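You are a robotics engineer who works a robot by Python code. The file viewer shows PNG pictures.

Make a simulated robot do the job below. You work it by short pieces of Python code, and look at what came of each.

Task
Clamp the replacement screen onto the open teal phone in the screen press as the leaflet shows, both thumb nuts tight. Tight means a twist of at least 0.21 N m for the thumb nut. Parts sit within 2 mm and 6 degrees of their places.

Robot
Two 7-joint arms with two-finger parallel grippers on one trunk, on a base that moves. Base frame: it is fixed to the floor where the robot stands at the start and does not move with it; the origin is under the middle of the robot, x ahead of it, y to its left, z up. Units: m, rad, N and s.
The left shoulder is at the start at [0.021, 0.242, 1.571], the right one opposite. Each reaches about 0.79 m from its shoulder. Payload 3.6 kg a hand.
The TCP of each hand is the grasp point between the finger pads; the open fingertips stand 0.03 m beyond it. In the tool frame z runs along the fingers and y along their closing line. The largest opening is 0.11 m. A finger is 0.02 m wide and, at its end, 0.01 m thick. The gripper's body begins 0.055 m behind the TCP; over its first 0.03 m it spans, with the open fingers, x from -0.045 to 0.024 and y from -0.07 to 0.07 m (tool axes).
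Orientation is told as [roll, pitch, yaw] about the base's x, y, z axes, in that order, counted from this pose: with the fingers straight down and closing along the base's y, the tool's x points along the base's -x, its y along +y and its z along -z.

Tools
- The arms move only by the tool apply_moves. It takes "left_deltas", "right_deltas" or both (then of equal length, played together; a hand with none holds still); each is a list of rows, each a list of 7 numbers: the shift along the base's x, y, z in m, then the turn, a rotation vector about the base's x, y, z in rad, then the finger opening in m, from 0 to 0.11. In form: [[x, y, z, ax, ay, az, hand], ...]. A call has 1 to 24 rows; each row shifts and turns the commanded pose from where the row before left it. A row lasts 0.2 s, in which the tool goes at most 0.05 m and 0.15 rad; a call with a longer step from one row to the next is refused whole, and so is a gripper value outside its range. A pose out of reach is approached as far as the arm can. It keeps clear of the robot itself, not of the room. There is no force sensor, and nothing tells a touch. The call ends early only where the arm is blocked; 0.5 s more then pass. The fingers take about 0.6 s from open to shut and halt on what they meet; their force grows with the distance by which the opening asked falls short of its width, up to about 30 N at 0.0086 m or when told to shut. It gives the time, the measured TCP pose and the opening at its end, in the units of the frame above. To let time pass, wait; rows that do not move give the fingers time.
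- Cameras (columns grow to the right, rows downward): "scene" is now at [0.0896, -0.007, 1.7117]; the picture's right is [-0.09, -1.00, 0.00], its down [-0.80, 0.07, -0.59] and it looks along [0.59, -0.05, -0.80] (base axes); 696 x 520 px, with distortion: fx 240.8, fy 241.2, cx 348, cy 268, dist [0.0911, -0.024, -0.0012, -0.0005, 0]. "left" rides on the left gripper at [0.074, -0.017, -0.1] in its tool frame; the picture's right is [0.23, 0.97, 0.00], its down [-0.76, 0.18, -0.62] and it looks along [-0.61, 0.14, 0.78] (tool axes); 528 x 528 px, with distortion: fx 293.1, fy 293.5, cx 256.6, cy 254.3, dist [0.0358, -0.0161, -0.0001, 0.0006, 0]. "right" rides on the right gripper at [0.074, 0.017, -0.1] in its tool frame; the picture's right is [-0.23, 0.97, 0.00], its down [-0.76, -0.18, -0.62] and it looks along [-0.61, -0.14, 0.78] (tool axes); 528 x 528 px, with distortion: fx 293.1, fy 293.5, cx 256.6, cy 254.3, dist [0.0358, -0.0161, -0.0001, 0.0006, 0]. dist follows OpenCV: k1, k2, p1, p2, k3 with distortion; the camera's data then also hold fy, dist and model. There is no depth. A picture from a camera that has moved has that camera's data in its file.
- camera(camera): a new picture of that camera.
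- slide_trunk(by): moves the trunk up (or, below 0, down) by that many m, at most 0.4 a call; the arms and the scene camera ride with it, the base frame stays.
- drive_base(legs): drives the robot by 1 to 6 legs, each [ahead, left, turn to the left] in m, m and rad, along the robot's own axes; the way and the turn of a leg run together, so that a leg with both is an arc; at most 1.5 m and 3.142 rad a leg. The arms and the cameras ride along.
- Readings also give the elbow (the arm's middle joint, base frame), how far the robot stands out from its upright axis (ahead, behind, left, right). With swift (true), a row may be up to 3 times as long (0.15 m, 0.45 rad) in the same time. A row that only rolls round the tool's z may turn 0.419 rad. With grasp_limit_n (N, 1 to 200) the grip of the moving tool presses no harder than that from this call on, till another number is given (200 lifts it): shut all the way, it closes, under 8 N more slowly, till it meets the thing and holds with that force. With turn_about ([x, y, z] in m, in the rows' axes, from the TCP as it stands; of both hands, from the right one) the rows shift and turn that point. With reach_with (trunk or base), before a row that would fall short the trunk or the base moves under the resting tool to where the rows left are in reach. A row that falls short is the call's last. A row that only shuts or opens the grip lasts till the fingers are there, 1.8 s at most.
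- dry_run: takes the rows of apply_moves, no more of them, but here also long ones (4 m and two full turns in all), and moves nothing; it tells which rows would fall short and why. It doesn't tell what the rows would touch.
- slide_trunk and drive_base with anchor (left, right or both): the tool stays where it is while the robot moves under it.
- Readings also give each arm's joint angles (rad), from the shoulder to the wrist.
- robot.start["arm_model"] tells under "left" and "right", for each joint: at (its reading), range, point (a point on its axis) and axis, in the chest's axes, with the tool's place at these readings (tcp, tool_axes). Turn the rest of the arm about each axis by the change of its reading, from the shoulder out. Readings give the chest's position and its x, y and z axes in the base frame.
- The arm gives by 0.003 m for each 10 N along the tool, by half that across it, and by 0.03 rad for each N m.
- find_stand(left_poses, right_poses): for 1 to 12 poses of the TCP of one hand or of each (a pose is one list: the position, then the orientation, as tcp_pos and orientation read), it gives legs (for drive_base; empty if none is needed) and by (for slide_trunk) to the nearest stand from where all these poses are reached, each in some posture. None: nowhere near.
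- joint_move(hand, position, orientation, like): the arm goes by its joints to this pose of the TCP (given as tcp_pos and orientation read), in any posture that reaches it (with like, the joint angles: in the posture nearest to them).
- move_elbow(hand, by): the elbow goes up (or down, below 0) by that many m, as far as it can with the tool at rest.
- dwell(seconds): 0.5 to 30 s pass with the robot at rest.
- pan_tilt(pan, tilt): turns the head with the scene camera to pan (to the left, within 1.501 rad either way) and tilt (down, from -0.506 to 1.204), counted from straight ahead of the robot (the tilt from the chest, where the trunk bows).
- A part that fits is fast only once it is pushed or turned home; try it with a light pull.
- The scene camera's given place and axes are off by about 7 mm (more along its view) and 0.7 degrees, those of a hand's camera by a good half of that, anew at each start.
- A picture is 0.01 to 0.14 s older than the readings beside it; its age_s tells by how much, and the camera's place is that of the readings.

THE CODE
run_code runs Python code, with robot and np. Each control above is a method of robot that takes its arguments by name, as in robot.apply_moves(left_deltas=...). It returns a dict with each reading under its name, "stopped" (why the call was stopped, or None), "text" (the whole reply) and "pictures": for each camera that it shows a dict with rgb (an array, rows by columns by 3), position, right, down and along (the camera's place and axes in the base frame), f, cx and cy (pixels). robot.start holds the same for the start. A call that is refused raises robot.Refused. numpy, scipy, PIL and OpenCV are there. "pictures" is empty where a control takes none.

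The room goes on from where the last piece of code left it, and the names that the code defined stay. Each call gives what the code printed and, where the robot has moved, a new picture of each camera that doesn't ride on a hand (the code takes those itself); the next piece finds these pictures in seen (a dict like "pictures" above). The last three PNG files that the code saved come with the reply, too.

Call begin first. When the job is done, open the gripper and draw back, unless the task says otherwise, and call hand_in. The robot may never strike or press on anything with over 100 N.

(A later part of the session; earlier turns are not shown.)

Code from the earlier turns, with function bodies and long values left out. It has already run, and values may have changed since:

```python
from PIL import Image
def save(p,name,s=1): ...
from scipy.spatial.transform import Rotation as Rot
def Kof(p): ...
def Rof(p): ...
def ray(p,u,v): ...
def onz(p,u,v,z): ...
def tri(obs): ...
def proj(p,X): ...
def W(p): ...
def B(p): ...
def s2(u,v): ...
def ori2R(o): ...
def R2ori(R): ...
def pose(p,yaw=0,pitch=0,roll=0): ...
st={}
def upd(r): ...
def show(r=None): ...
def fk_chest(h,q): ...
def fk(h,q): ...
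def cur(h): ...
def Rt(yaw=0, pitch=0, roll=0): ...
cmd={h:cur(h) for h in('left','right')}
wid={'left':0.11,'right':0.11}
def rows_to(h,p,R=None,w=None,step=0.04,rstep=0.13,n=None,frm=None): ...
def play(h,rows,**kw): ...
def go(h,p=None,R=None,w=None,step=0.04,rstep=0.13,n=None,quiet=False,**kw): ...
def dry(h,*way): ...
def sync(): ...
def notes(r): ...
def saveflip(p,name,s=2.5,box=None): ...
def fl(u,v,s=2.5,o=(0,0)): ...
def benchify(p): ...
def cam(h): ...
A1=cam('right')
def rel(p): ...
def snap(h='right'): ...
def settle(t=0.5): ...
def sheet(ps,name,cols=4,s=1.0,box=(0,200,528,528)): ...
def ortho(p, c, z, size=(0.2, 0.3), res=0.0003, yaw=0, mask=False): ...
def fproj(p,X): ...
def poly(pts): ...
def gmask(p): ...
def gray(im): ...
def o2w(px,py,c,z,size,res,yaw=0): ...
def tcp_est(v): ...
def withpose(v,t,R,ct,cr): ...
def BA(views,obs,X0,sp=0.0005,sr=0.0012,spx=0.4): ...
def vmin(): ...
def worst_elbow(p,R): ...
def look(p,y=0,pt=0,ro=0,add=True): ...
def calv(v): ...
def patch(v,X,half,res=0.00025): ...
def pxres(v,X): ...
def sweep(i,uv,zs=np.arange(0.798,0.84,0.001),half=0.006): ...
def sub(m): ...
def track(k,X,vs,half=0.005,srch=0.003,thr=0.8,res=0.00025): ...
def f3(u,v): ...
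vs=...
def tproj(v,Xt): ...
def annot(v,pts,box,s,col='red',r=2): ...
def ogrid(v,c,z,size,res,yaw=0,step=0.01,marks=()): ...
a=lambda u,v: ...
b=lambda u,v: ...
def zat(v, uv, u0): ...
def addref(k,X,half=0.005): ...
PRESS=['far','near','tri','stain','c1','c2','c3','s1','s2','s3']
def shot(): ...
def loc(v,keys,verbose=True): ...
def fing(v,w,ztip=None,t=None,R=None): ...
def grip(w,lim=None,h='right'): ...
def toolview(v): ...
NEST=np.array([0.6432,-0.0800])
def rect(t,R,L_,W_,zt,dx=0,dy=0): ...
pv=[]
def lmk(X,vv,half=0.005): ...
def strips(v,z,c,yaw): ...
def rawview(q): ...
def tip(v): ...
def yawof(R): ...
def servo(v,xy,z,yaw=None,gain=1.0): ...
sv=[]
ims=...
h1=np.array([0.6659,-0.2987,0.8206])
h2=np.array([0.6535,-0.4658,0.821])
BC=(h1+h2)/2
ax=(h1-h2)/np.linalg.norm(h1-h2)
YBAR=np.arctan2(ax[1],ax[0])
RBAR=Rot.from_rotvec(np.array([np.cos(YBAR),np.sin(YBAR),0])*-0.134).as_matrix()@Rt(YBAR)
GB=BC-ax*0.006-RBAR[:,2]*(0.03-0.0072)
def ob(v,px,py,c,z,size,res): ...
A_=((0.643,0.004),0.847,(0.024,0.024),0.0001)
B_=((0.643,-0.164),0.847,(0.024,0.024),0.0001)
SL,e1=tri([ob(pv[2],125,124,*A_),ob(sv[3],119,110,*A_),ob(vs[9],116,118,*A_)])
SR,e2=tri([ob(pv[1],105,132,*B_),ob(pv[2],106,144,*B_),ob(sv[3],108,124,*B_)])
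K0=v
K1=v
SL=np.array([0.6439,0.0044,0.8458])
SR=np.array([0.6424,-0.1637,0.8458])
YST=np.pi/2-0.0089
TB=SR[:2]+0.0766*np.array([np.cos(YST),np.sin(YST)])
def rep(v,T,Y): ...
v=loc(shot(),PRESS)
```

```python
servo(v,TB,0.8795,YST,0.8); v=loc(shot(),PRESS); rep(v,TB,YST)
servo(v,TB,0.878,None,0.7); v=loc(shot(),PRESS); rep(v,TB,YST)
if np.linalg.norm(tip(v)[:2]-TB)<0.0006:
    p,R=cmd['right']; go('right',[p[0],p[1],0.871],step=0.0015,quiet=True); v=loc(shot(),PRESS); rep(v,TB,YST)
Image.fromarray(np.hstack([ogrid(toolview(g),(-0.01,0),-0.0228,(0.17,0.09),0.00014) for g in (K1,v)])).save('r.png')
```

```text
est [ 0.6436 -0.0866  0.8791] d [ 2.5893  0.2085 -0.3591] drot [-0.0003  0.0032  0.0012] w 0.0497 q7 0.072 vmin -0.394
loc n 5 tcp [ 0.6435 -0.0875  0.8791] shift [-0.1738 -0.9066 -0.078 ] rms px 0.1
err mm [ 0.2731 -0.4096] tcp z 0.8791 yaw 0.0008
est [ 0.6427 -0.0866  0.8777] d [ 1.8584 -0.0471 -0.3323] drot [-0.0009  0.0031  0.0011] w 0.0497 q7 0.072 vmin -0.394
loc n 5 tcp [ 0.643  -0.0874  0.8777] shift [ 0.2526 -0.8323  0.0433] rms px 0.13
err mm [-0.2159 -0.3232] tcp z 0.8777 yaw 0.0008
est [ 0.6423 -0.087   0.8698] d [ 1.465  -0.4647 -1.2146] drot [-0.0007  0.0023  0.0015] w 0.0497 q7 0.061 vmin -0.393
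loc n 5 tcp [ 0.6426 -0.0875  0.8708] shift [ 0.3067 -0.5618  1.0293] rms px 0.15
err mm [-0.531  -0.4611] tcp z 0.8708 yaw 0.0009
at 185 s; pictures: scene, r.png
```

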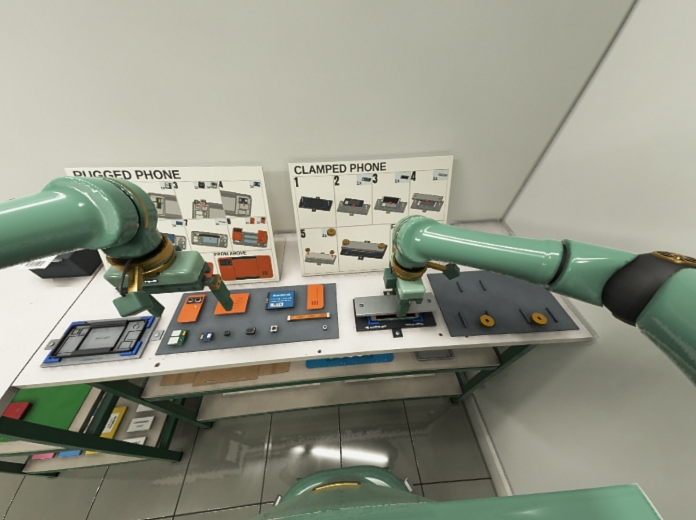

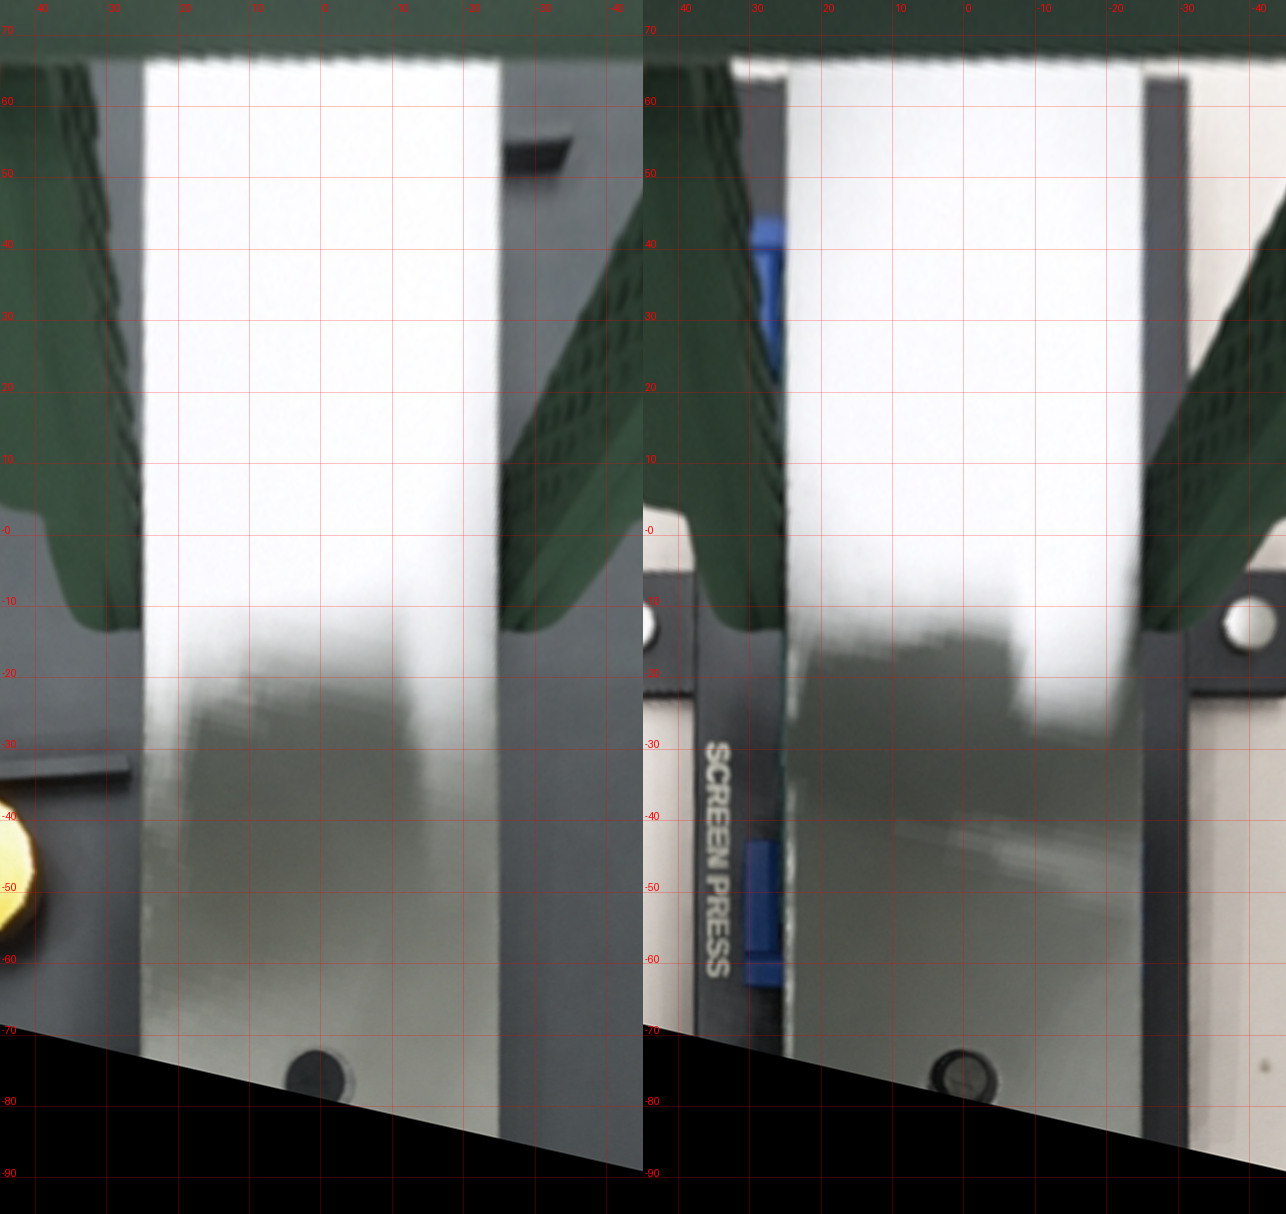

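```python
for z in (0.862,0.855,0.853,0.8518):
    servo(v,TB,z,None,0.5); v=loc(shot(),PRESS); rep(v,TB,YST)
    if v['est'][0][2]-z>0.0011: break
Image.fromarray(np.hstack([ogrid(toolview(g),(-0.01,0),-0.0228,(0.17,0.09),0.00014) for g in (K1,v)])).save('r.png')
```

```text
est [ 0.6438 -0.0861  0.8607] d [ 2.7135  0.1478 -1.2562] drot [-0.0001  0.0036  0.0024] w 0.0497 q7 0.044 vmin -0.391
loc n 5 tcp [ 0.6431 -0.0865  0.8615] shift [-0.7108 -0.4062  0.7695] rms px 0.11
err mm [-0.0771  0.553 ] tcp z 0.8615 yaw 0.0017
est [ 0.6429 -0.0866  0.855 ] d [ 1.7279  0.0085 -0.016 ] drot [-0.0004  0.0036  0.0013] w 0.0497 q7 0.03 vmin -0.39
loc n 4 tcp [ 0.643  -0.0873  0.8544] shift [ 0.1316 -0.7864 -0.5367] rms px 0.08
err mm [-0.1758 -0.2526] tcp z 0.8544 yaw 0.0007
est [ 0.6421 -0.0868  0.8531] d [ 0.8365 -0.3827  0.1187] drot [0.0004 0.0032 0.0045] w 0.0497 q7 0.026 vmin -0.39
loc n 5 tcp [ 0.6425 -0.0869  0.8532] shift [ 0.4502 -0.1268  0.0503] rms px 0.16
err mm [-0.6545  0.1692] tcp z 0.8532 yaw 0.0036
est [ 0.6428 -0.0863  0.8533] d [1.2347 0.2314 1.5262] drot [0.0032 0.0087 0.0042] w 0.0497 q7 0.021 vmin -0.389
loc n 5 tcp [ 0.6429 -0.087   0.853 ] shift [ 0.0971 -0.7331 -0.3004] rms px 0.16
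err mm [-0.4448  0.1731] tcp z 0.853 yaw 0.0033
at 191 s; pictures: scene, r.png
```

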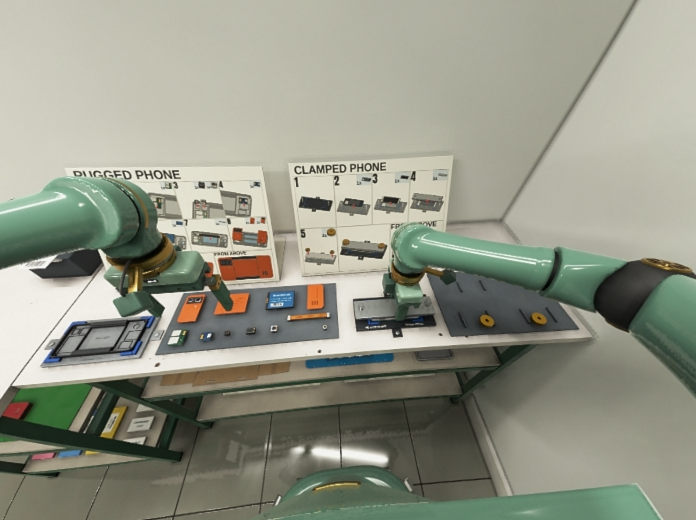

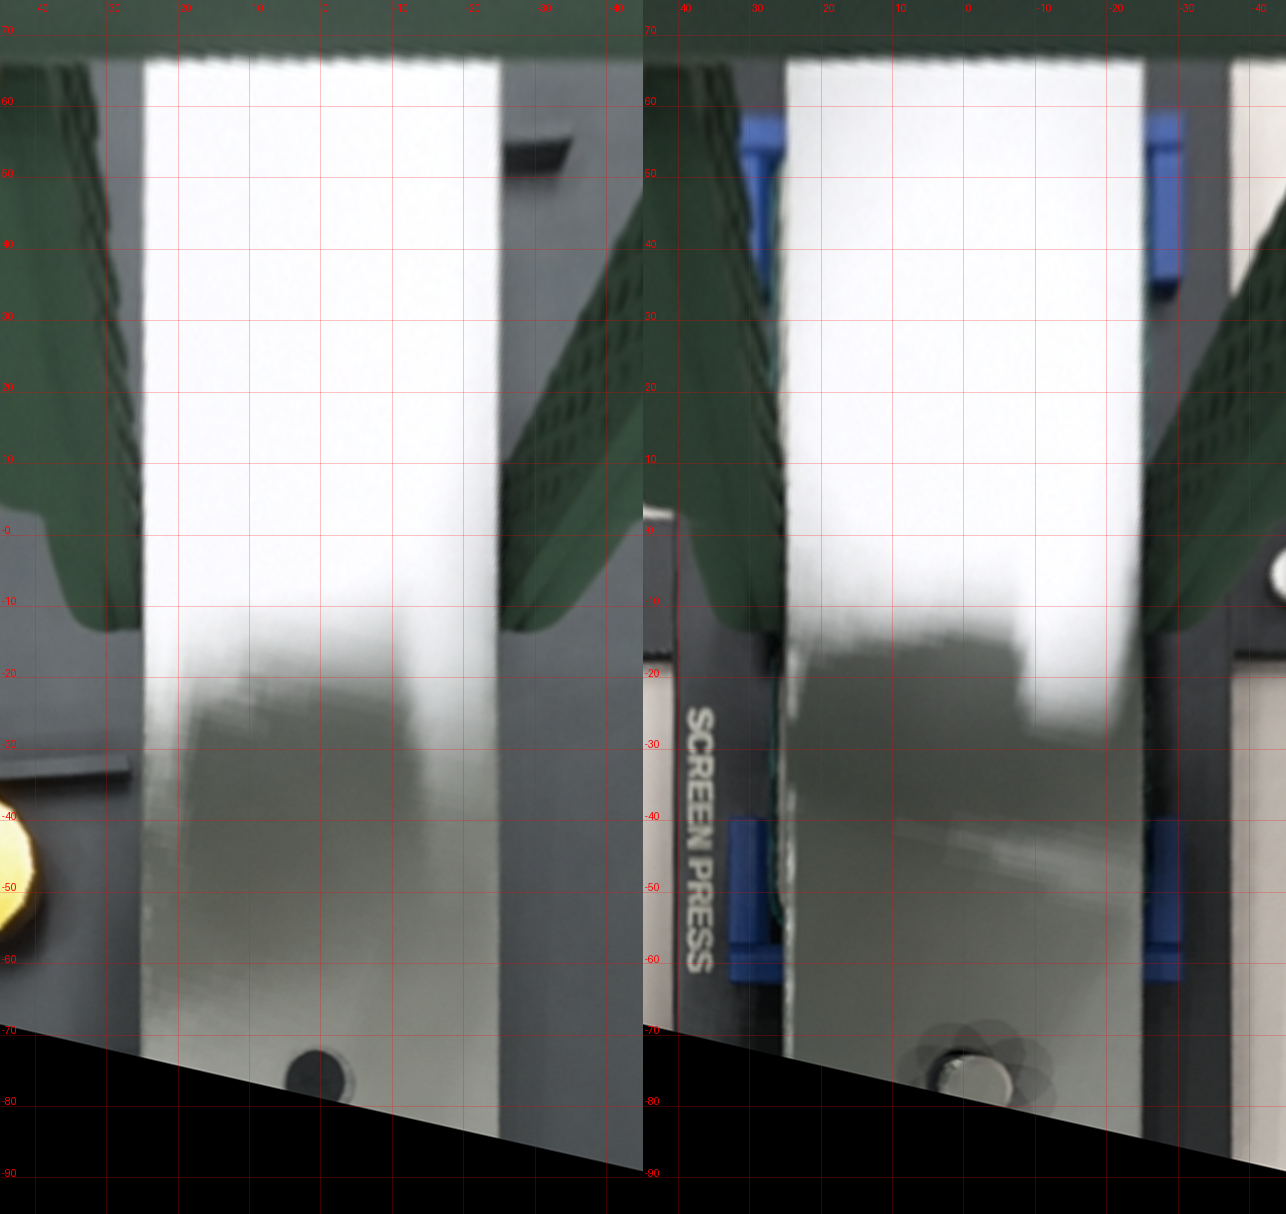

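```python
grip(0.066)
go('right',[TB[0],TB[1],0.905],Rt(YST),step=0.01,quiet=True)
bv=[]
go('right',[0.65,-0.08,0.905],Rt(0.2),w=0.11,quiet=True); bv.append(loc(shot(),PRESS))
go('right',[0.61,-0.08,0.89],Rt(0.2,-0.55),quiet=True); bv.append(loc(shot(),PRESS))
saveflip(bv[1],'r.png',4,(100,300,500,528))
Image.fromarray(ogrid(bv[0],NEST,0.830,(0.10,0.22),0.00016)).save('r2.png')
go('right',[0.62,-0.15,0.91],Rt(0),quiet=True)
print(worst_elbow([0.60,-0.27,0.875],Rt(-1.35,-0.5)))
go('right',[0.60,-0.27,0.89],Rt(-1.35,-0.0),quiet=True)
go('right',[0.60,-0.27,0.875],Rt(-1.35,-0.5),quiet=True)
nv=[shot()]
saveflip(nv[0],'r3.png',4,(100,230,500,528))
```

```text
width 0.0658
est [ 0.652  -0.0806  0.9049] d [ 2.0036 -0.6231 -0.1324] drot [0.0027 0.0029 0.0018] w 0.1099 q7 1.438 vmin -0.387
loc n 9 tcp [ 0.6524 -0.0808  0.9043] shift [ 0.4374 -0.1649 -0.611 ] rms px 0.18
est [ 0.6115 -0.0817  0.8894] d [ 1.5289 -1.7075 -0.5972] drot [ 0.0026 -0.0022  0.0013] w 0.1099 q7 1.731 vmin -0.439
loc n 8 tcp [ 0.6125 -0.081   0.8894] shift [0.9508 0.6859 0.0372] rms px 0.16
(np.float64(-0.47114565344610754), np.float64(0.38287159156504513))
est [ 0.6022 -0.2719  0.8746] d [ 2.1784 -1.8702 -0.4406] drot [-0.0018 -0.0028  0.0018] w 0.1099 q7 2.943 vmin -0.401
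at 206 s; pictures: scene, r.png, r2.png, r3.png
```

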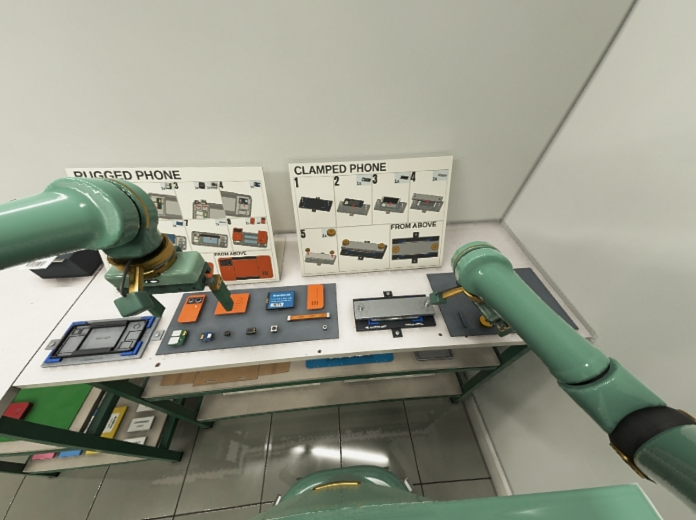

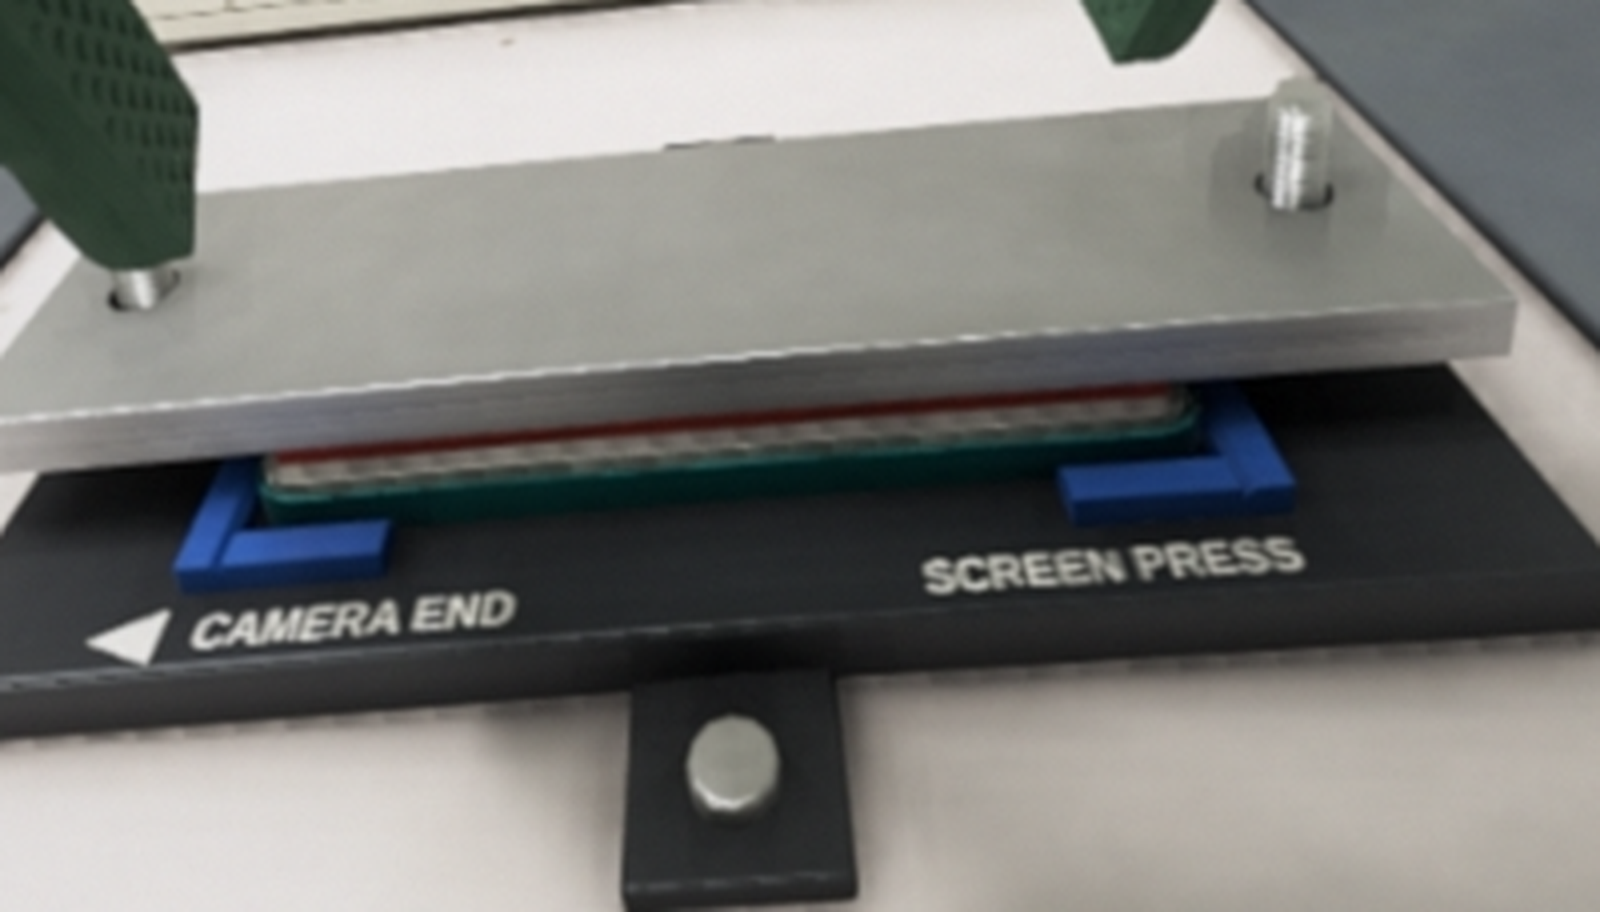

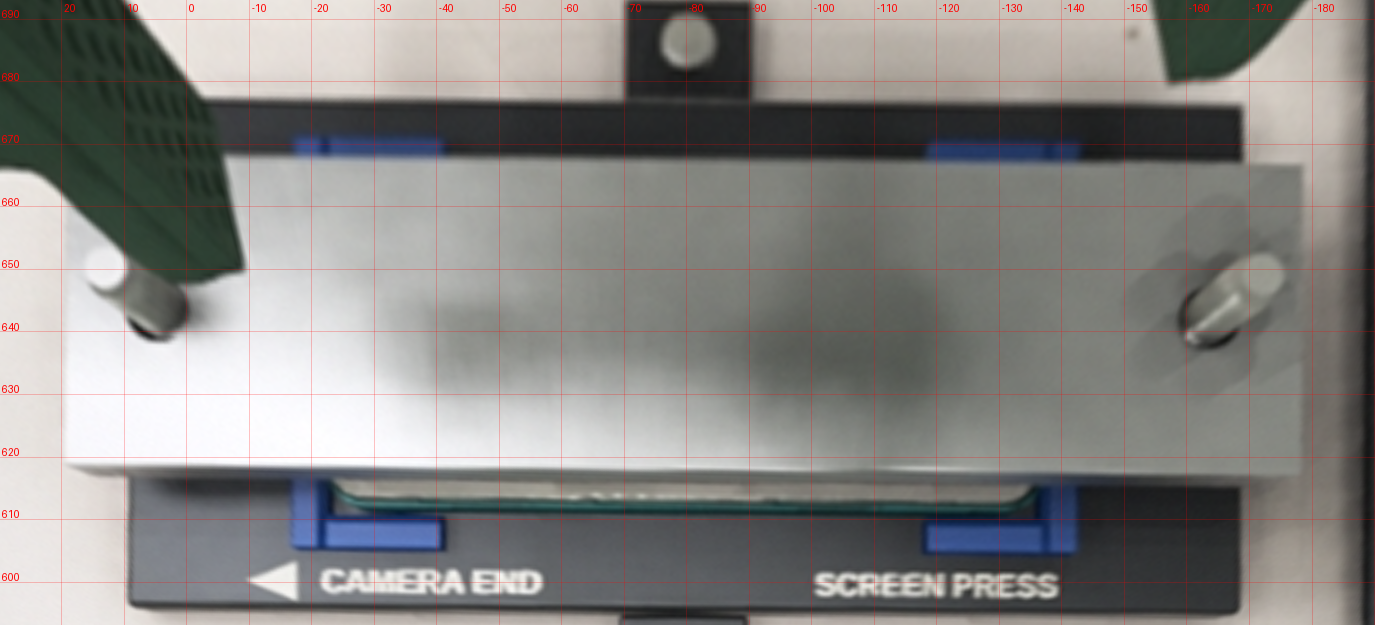

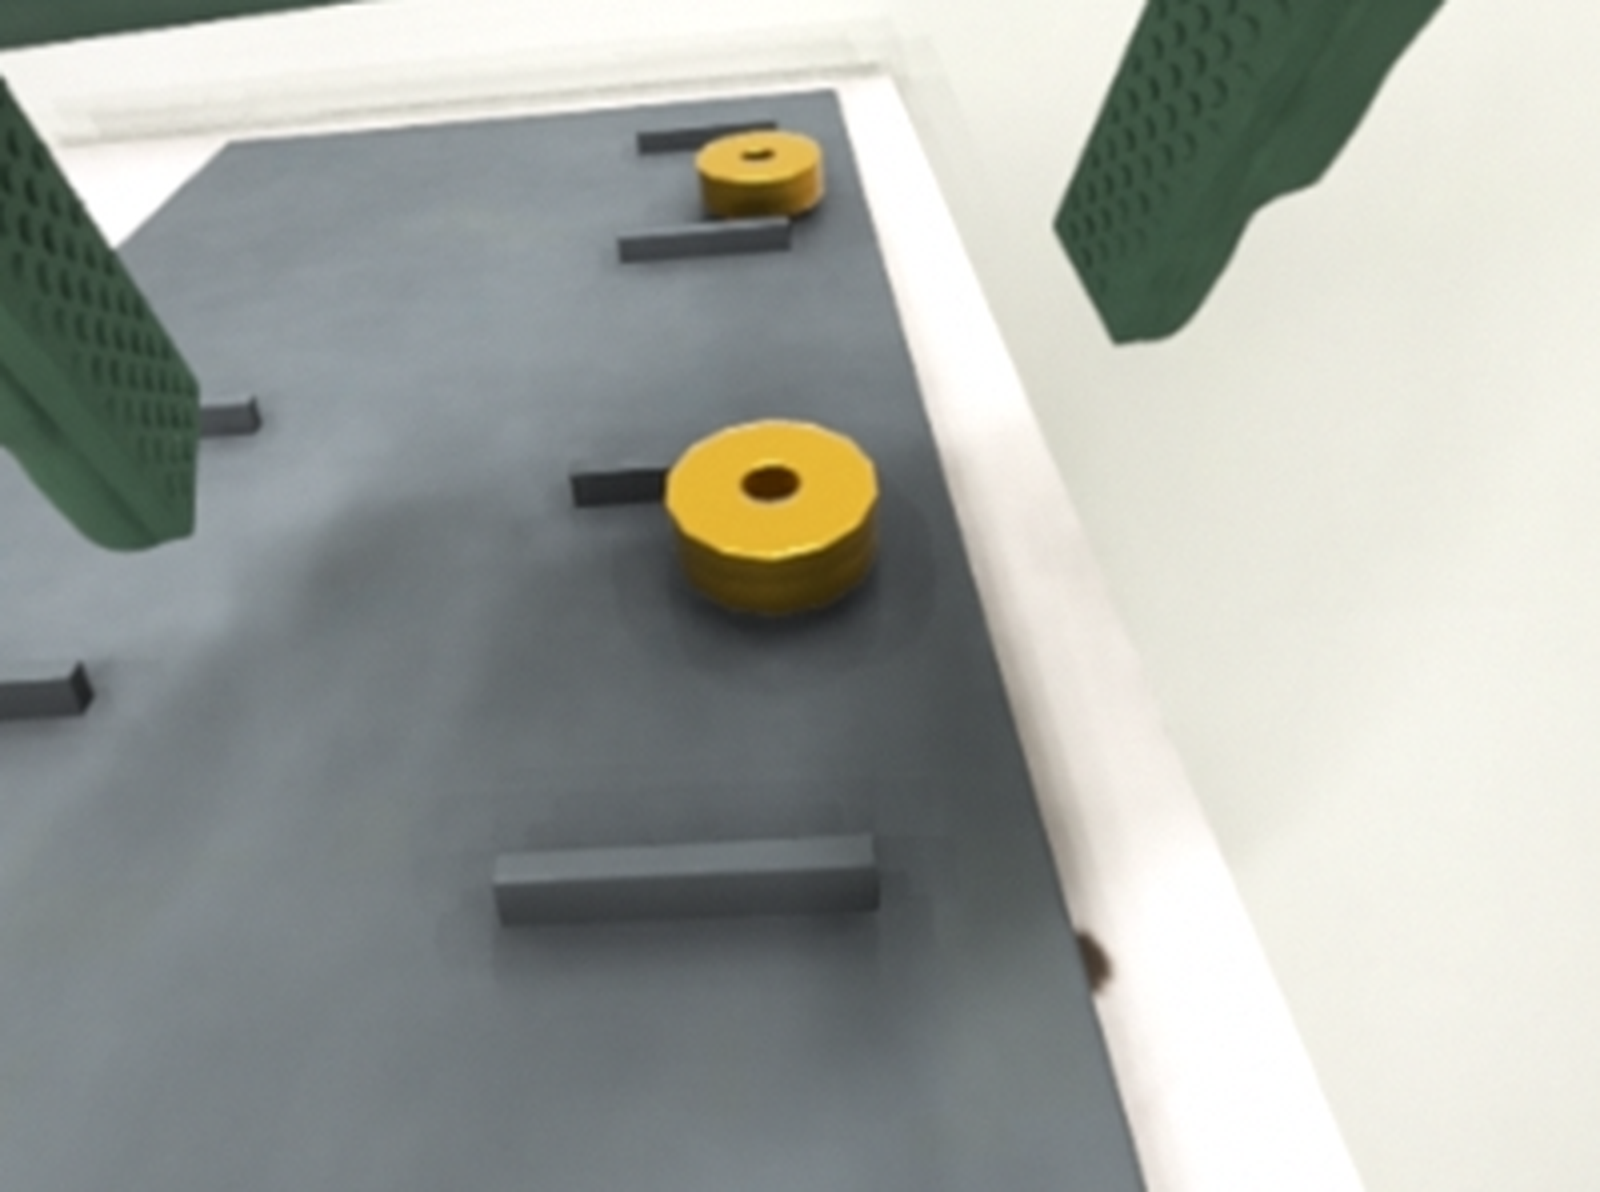

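```python
go('right',[0.61,-0.27,0.90],Rt(-1.35,0),quiet=True)
p,R=cmd['right']; cmd['right']=(p+[0.0014,-0.0003,-0.0001],Rot.from_rotvec([0.0003,0.0028,0.001]).as_matrix()@R)
N1=np.array([0.5937,-0.2968,0.8205]); N2=np.array([0.5912,-0.4202,0.8205])
go('right',[0.61,-0.28,0.90],Rt(0),w=0.05,quiet=True)
go('right',[N1[0],N1[1],0.875],Rt(np.pi/2),quiet=True)
v=shot()
Image.fromarray(ogrid(v,N1[:2],N1[2],(0.08,0.08),0.00008,step=0.005,marks=fing(v,v['w'])+[N1])).save('r.png'); saveflip(v,'r2.png',3,(0,200,528,528))
```

```text
est [ 0.5943 -0.2977  0.8747] d [ 0.608  -0.9438 -0.2676] drot [0.0029 0.0067 0.0037] w 0.0504 q7 -0.333 vmin -0.444
at 213 s; pictures: scene, r.png, r2.png
```

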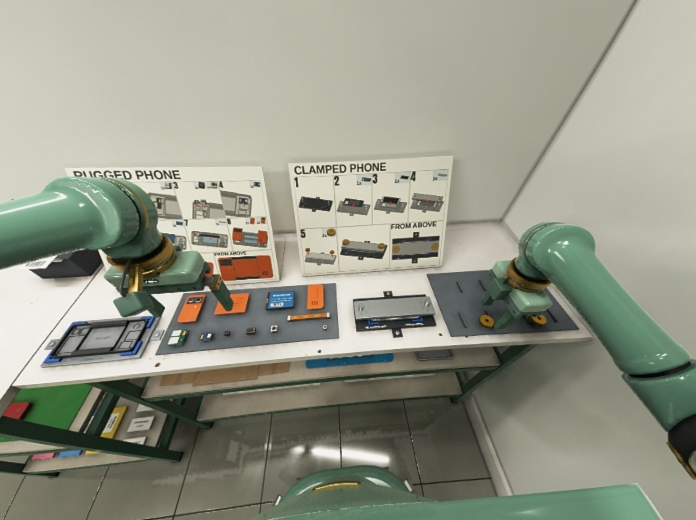

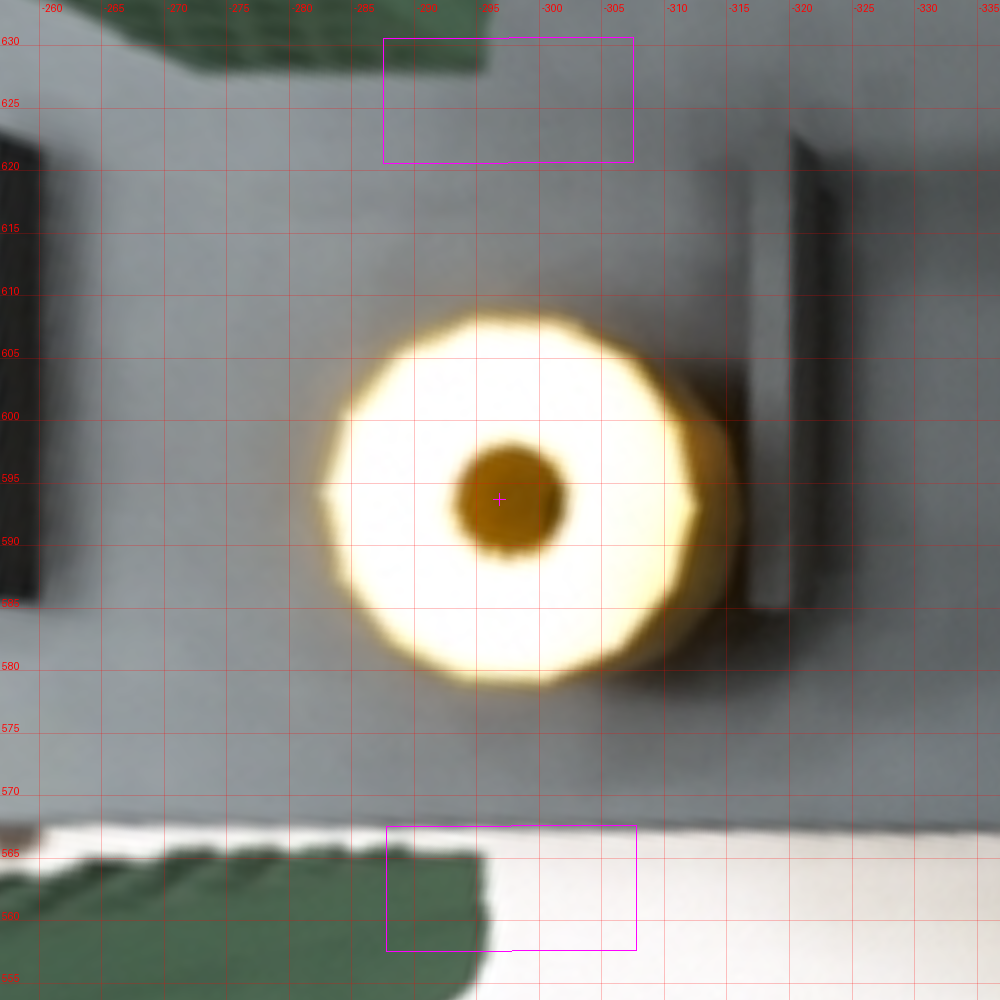

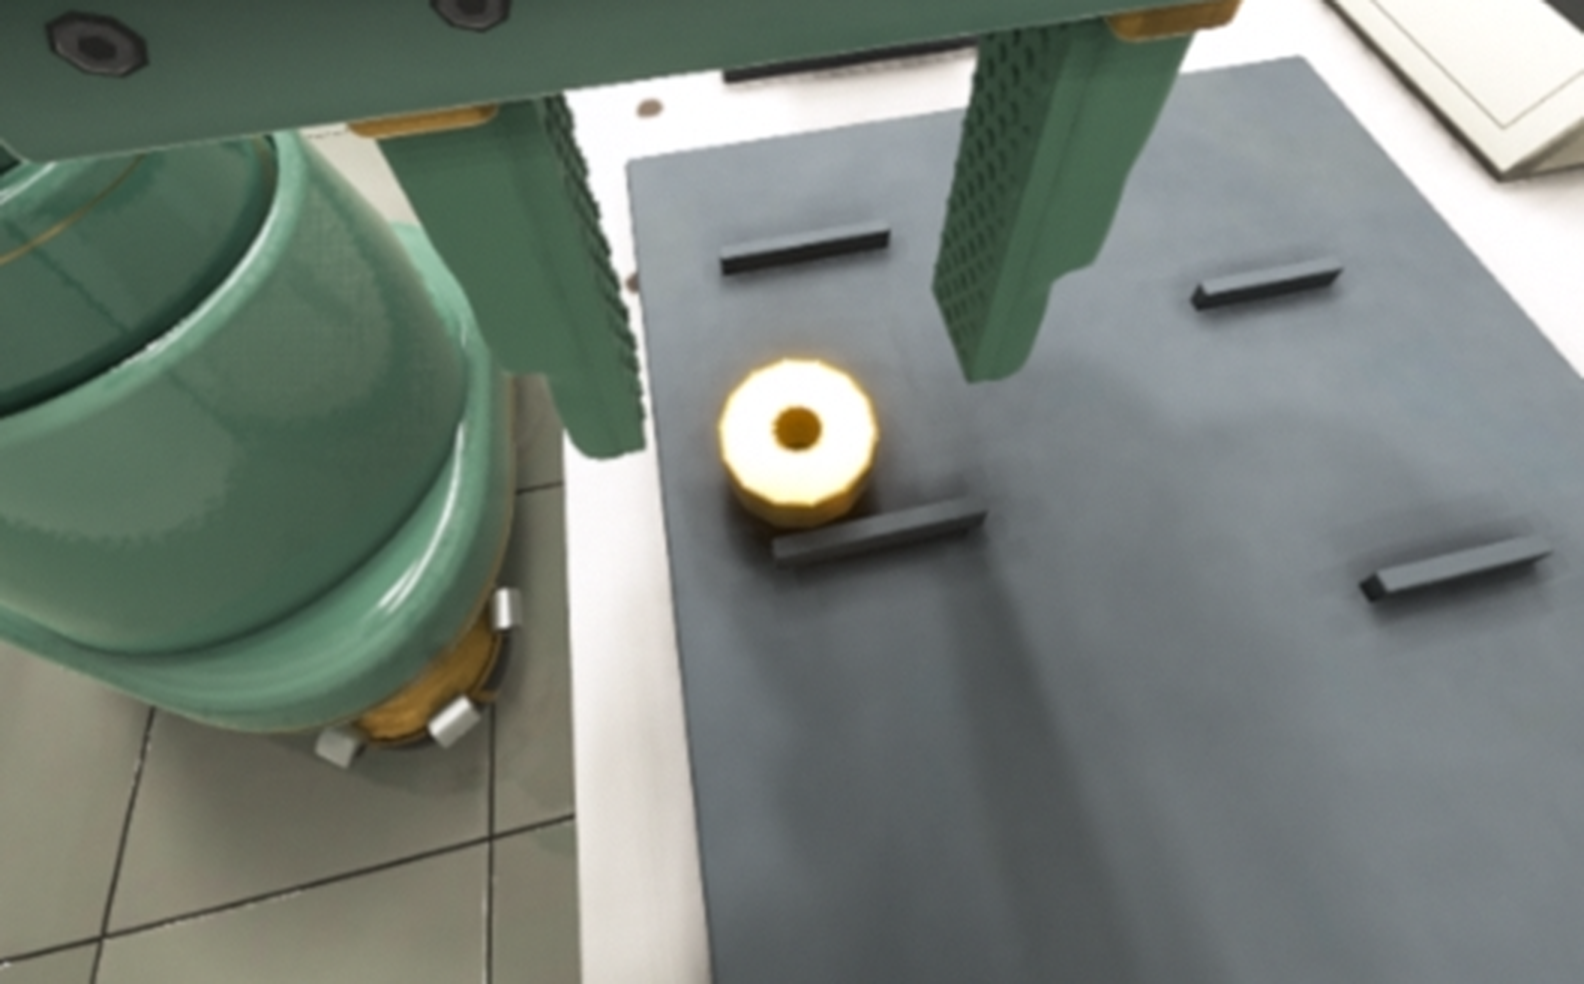

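```python
go('right',[N1[0]-0.0005,N1[1],0.8405],Rt(np.pi/2-0.03),w=0.042,step=0.006)
v=shot()
grip(0.0,20)
v=shot(); M0=v
go('right',[N1[0],N1[1],0.86],step=0.006,quiet=True)
go('right',[N1[0],N1[1],0.90],step=0.015)
v=shot(); M1=v
zn=0.8205-M0['est'][0][2]; print(zn)
Image.fromarray(np.hstack([ogrid(toolview(g),(0,0),zn,(0.05,0.05),0.00007,step=0.005) for g in (M0,M1)])).save('r.png')
```

```text
right at [ 0.5949 -0.2977  0.8414] err [ 1.6664 -0.9235  0.9   ] rot err [ 0.0051  0.0018 -0.0018] w 0.0414 elbow [ 0.3144 -0.3503  0.9796] ok True
est [ 0.5926 -0.2969  0.8412] d [-0.6186 -0.1183  0.7368] drot [ 0.0045  0.0013 -0.0019] w 0.0414 q7 -0.44 vmin -0.421
width 0.0273
est [ 0.5926 -0.297   0.8411] d [-0.6302 -0.1503  0.5751] drot [ 0.0033  0.0029 -0.002 ] w 0.0273 q7 -0.436 vmin -0.422
right at [ 0.595  -0.2974  0.9003] err [ 1.2664 -0.6407  0.3   ] rot err [ 0.0031  0.0029 -0.0018] w 0.0273 elbow [ 0.3319 -0.3821  1.0152] ok True
est [ 0.5947 -0.2972  0.9008] d [ 0.9784 -0.4088  0.7761] drot [ 0.005   0.0041 -0.0023] w 0.0273 q7 -0.204 vmin -0.46
-0.02057507194942032
at 220 s; pictures: scene, r.png
```

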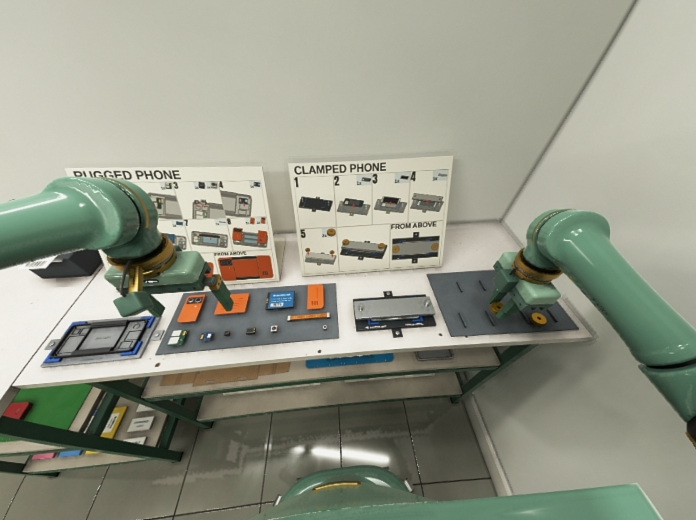

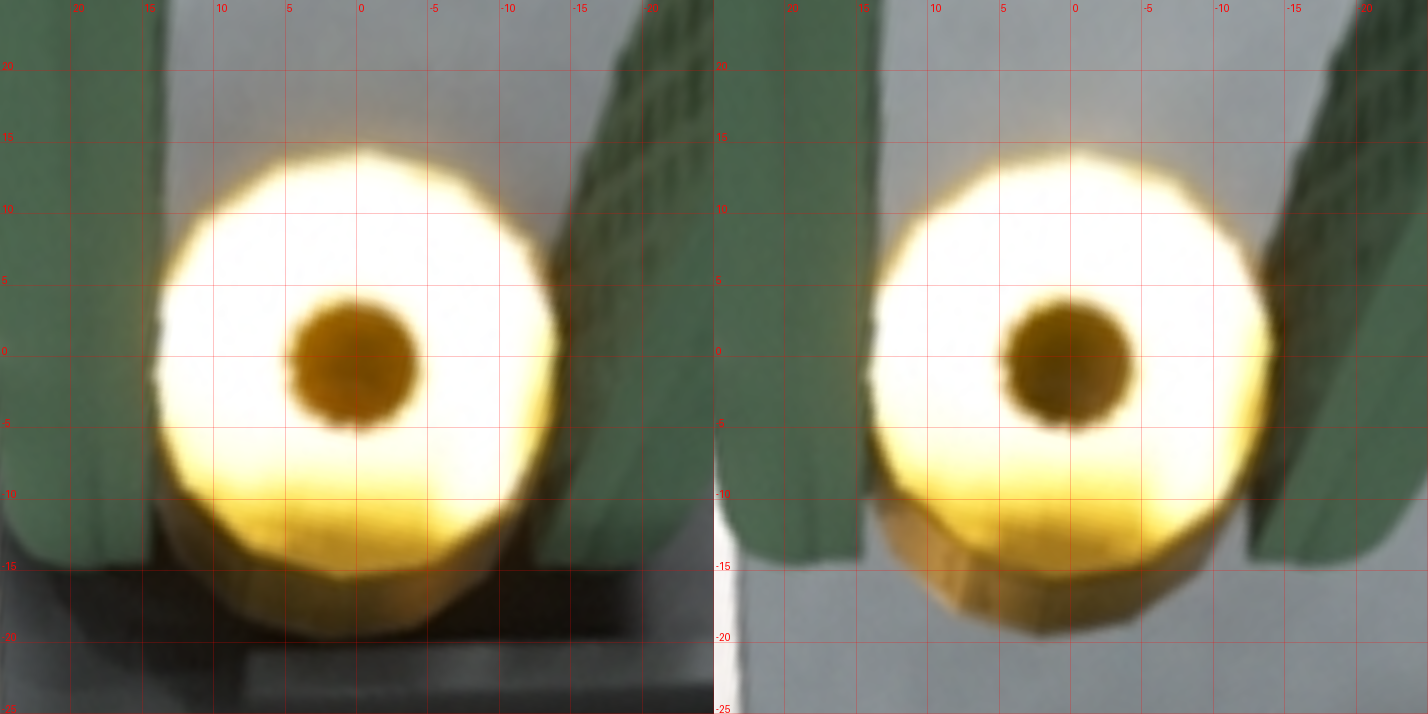

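```python
def spin(dyaw,dz=0.0,step=0.40,w=None,dxy=(0,0),**kw):
    n=max(1,int(np.ceil(abs(dyaw)/step-1e-9))); w=wid['right'] if w is None else w
    d=W([dxy[0],dxy[1],dz])/n
    rows=[[float(d[0]),float(d[1]),float(d[2]),0,0,float(dyaw/n),w]]*n
    r,ok=play('right',rows,**kw); wid['right']=w
    p,R=cmd['right']
    cmd['right']=(p+[dxy[0],dxy[1],dz],Rot.from_euler('z',dyaw).as_matrix()@R) if ok else cur('right')
    return ok
def q7(): return st['right_joint angles'][6]
go('right',[0.63,-0.15,0.905],Rt(np.pi/2),step=0.025,quiet=True)
go('right',[SL[0],SL[1],0.90],Rt(np.pi/2),step=0.025); print(q7())
spin(q7()+2.80); print(q7(),B(st['right_elbow']))
p,R=cmd['right']; go('right',[SL[0],SL[1],0.886],step=0.005,quiet=True)
v=loc(shot(),PRESS)
NO=np.array([0.0007,0.0001])  # nut centre in tool x,y
def nutpos(v,zt=0.0356): return v['est'][0]+v['est'][1]@np.array([NO[0],NO[1],zt])
print('nut err',(nutpos(v)-SL)*1000, 'tilt',v['est'][1][:2,2])
saveflip(v,'r2.png',3,(0,200,528,528))
```

```text
right at [0.6449 0.0042 0.9023] err [ 1.0087 -0.23    2.3   ] rot err [-0.      0.005   0.0022] w 0.0273 elbow [ 0.4723 -0.2154  1.017 ] ok True
0.36
-2.784 [ 0.4679 -0.2116  1.0093]
est [0.6433 0.0039 0.886 ] d [-0.6095 -0.5094  0.014 ] drot [-0.0004 -0.004   0.0001] w 0.0273 q7 -2.848 vmin -0.278
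loc n 2 tcp [0.6443 0.004  0.8859] shift [ 1.0546  0.133  -0.074 ] rms px 0.23
nut err [0.6885 0.3075 4.5403] tilt [ 0.0044 -0.0005]
at 227 s; pictures: scene, r2.png
```

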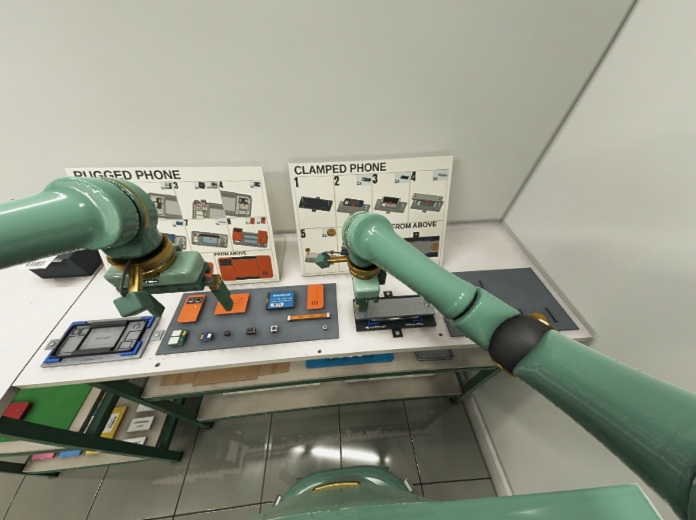

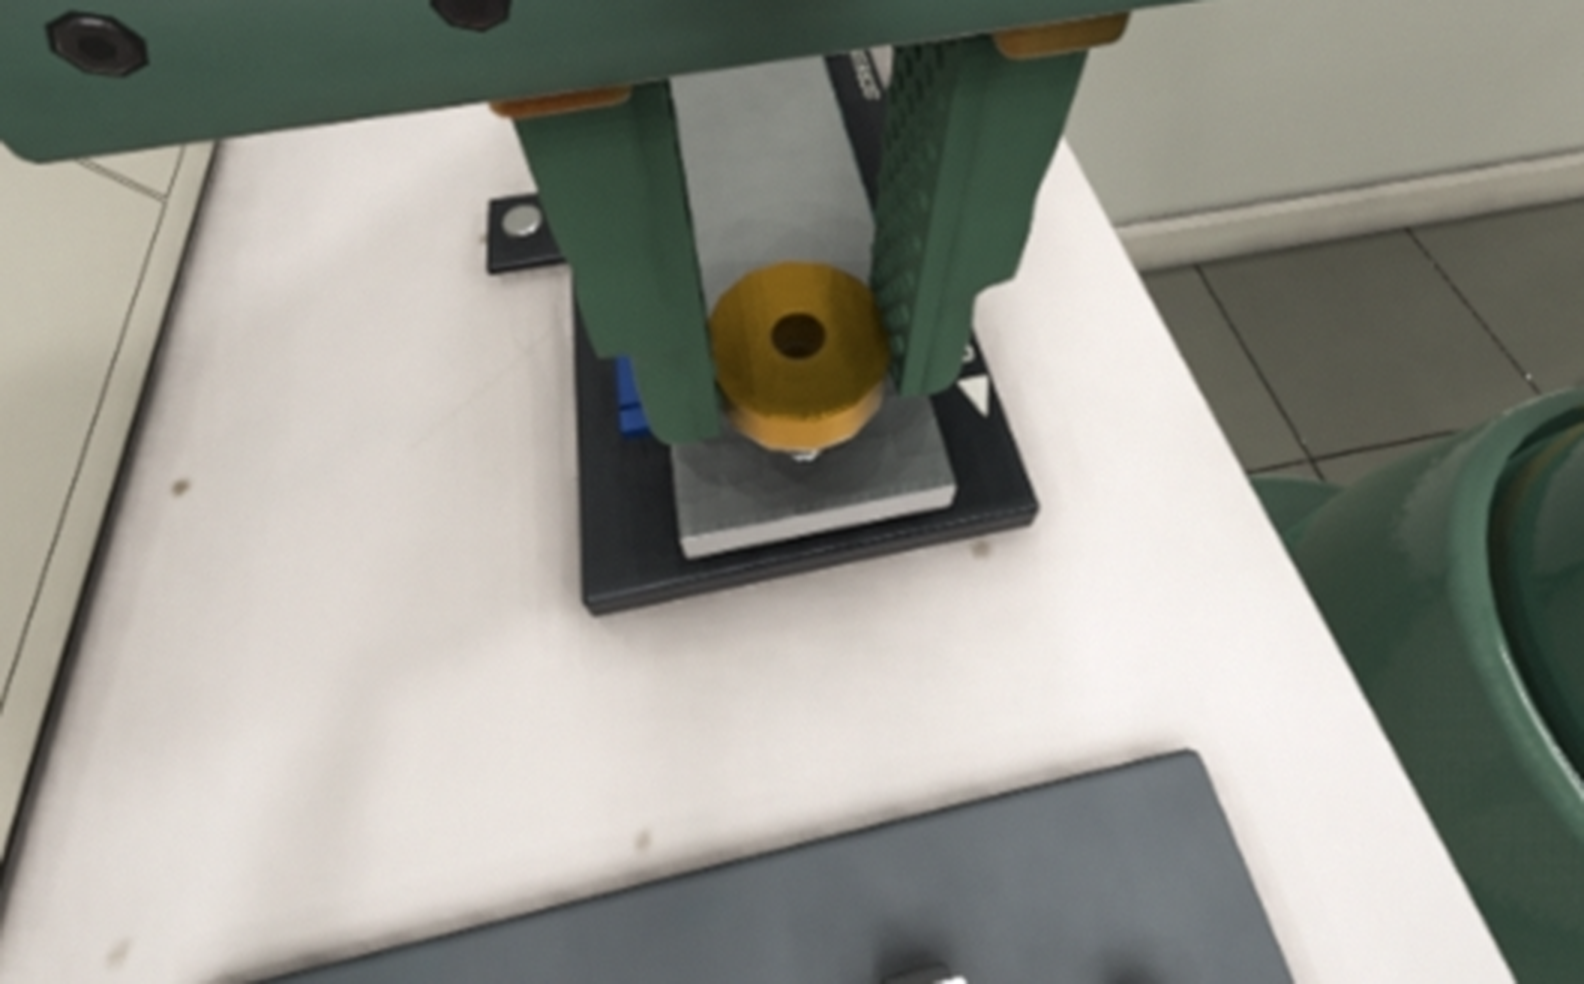

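```python
REFV=vs+pv+sv+bv
def addspeck(k,X):
    ob=track(k,np.array(X),REFV,half=0.003,srch=0.004,thr=0.75)
    if len(ob)<3: print(k,'fail'); return
    Xn,res=tri([(REFV[j],*uv) for _,j,uv in ob]); print(k,Xn,len(ob),max(res))
    if abs(Xn[2]-0.8001)<0.0012 and max(res)<0.0008: addref(k,Xn); PRESS.append(k)
for i,pt in enumerate([(180,487),(643,840),(981,548),(118,953)]): addspeck('sp%d'%i,onz(v,*f3(*pt),0.8001))
addspeck('sp4',onz(vs[6],*fproj(A1 if False else vs[6],np.array([0.7065,-0.1655,0.8001]))[0],0.8001))
v=loc(rawv:=calv(rawview(v)),PRESS); print('nut err',(nutpos(v)-SL)*1000)
def nservo(v,S,z,gain=0.8,step=0.001):
    e=(S-nutpos(v))[:2]*gain; p,R=cmd['right']; go('right',[p[0]+e[0],p[1]+e[1],z],step=step,quiet=True)
    v=loc(shot(),PRESS,False); print('   cmd z',z,'tcp z',round(v['est'][0][2],4),'lag',round((v['est'][0][2]-z)*1000,2),'nut err',(nutpos(v)-S)*1000); return v
v=nservo(v,SL,0.883)
v=nservo(v,SL,0.8815,0.6)
v=nservo(v,SL,0.880,0.3)
v=nservo(v,SL,0.8785,0)
saveflip(v,'r2.png',4,(150,240,400,420))
```

```text
sp0 [ 0.7738 -0.025   0.7996] 12 0.0004
sp1 [0.6826 0.0576 0.7996] 15 0.0004
sp2 [0.6096 0.0216 0.8032] 10 0.0037
sp3 [0.7657 0.0548 0.7993] 9 0.0003
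sp4 [ 0.7067 -0.1654  0.8   ] 16 0.0023
loc n 4 tcp [0.6443 0.0042 0.8861] shift [1.0437 0.3368 0.1306] rms px 0.28
nut err [0.6821 0.5114 4.745 ]
est [0.6428 0.0029 0.8816] d [-0.5131 -1.0669 -1.3776] drot [-0.0006 -0.0041 -0.0001] w 0.0273 q7 -2.859 vmin -0.278
   cmd z 0.883 tcp z 0.8828 lag -0.2 nut err [0.2795 0.5137 1.4011]
est [0.6431 0.0033 0.8809] d [-0.0434 -0.343  -0.6171] drot [-0.0012 -0.0054 -0.0006] w 0.0273 q7 -2.866 vmin -0.278
   cmd z 0.8815 tcp z 0.8817 lag 0.17 nut err [ 0.1319 -0.0912  0.2675]
est [0.6432 0.003  0.8805] d [ 0.0736 -0.7285  0.5388] drot [ 0.0025 -0.0062 -0.0003] w 0.0273 q7 -2.876 vmin -0.278
   cmd z 0.88 tcp z 0.8803 lag 0.31 nut err [ 0.3372  0.2925 -1.0821]
est [0.6428 0.0023 0.8786] d [-0.299  -1.4318  0.0551] drot [ 0.0023 -0.005  -0.002 ] w 0.0273 q7 -2.882 vmin -0.278
   cmd z 0.8785 tcp z 0.8787 lag 0.25 nut err [ 0.1723  0.2992 -2.6497]
at 233 s; pictures: scene, r2.png
```

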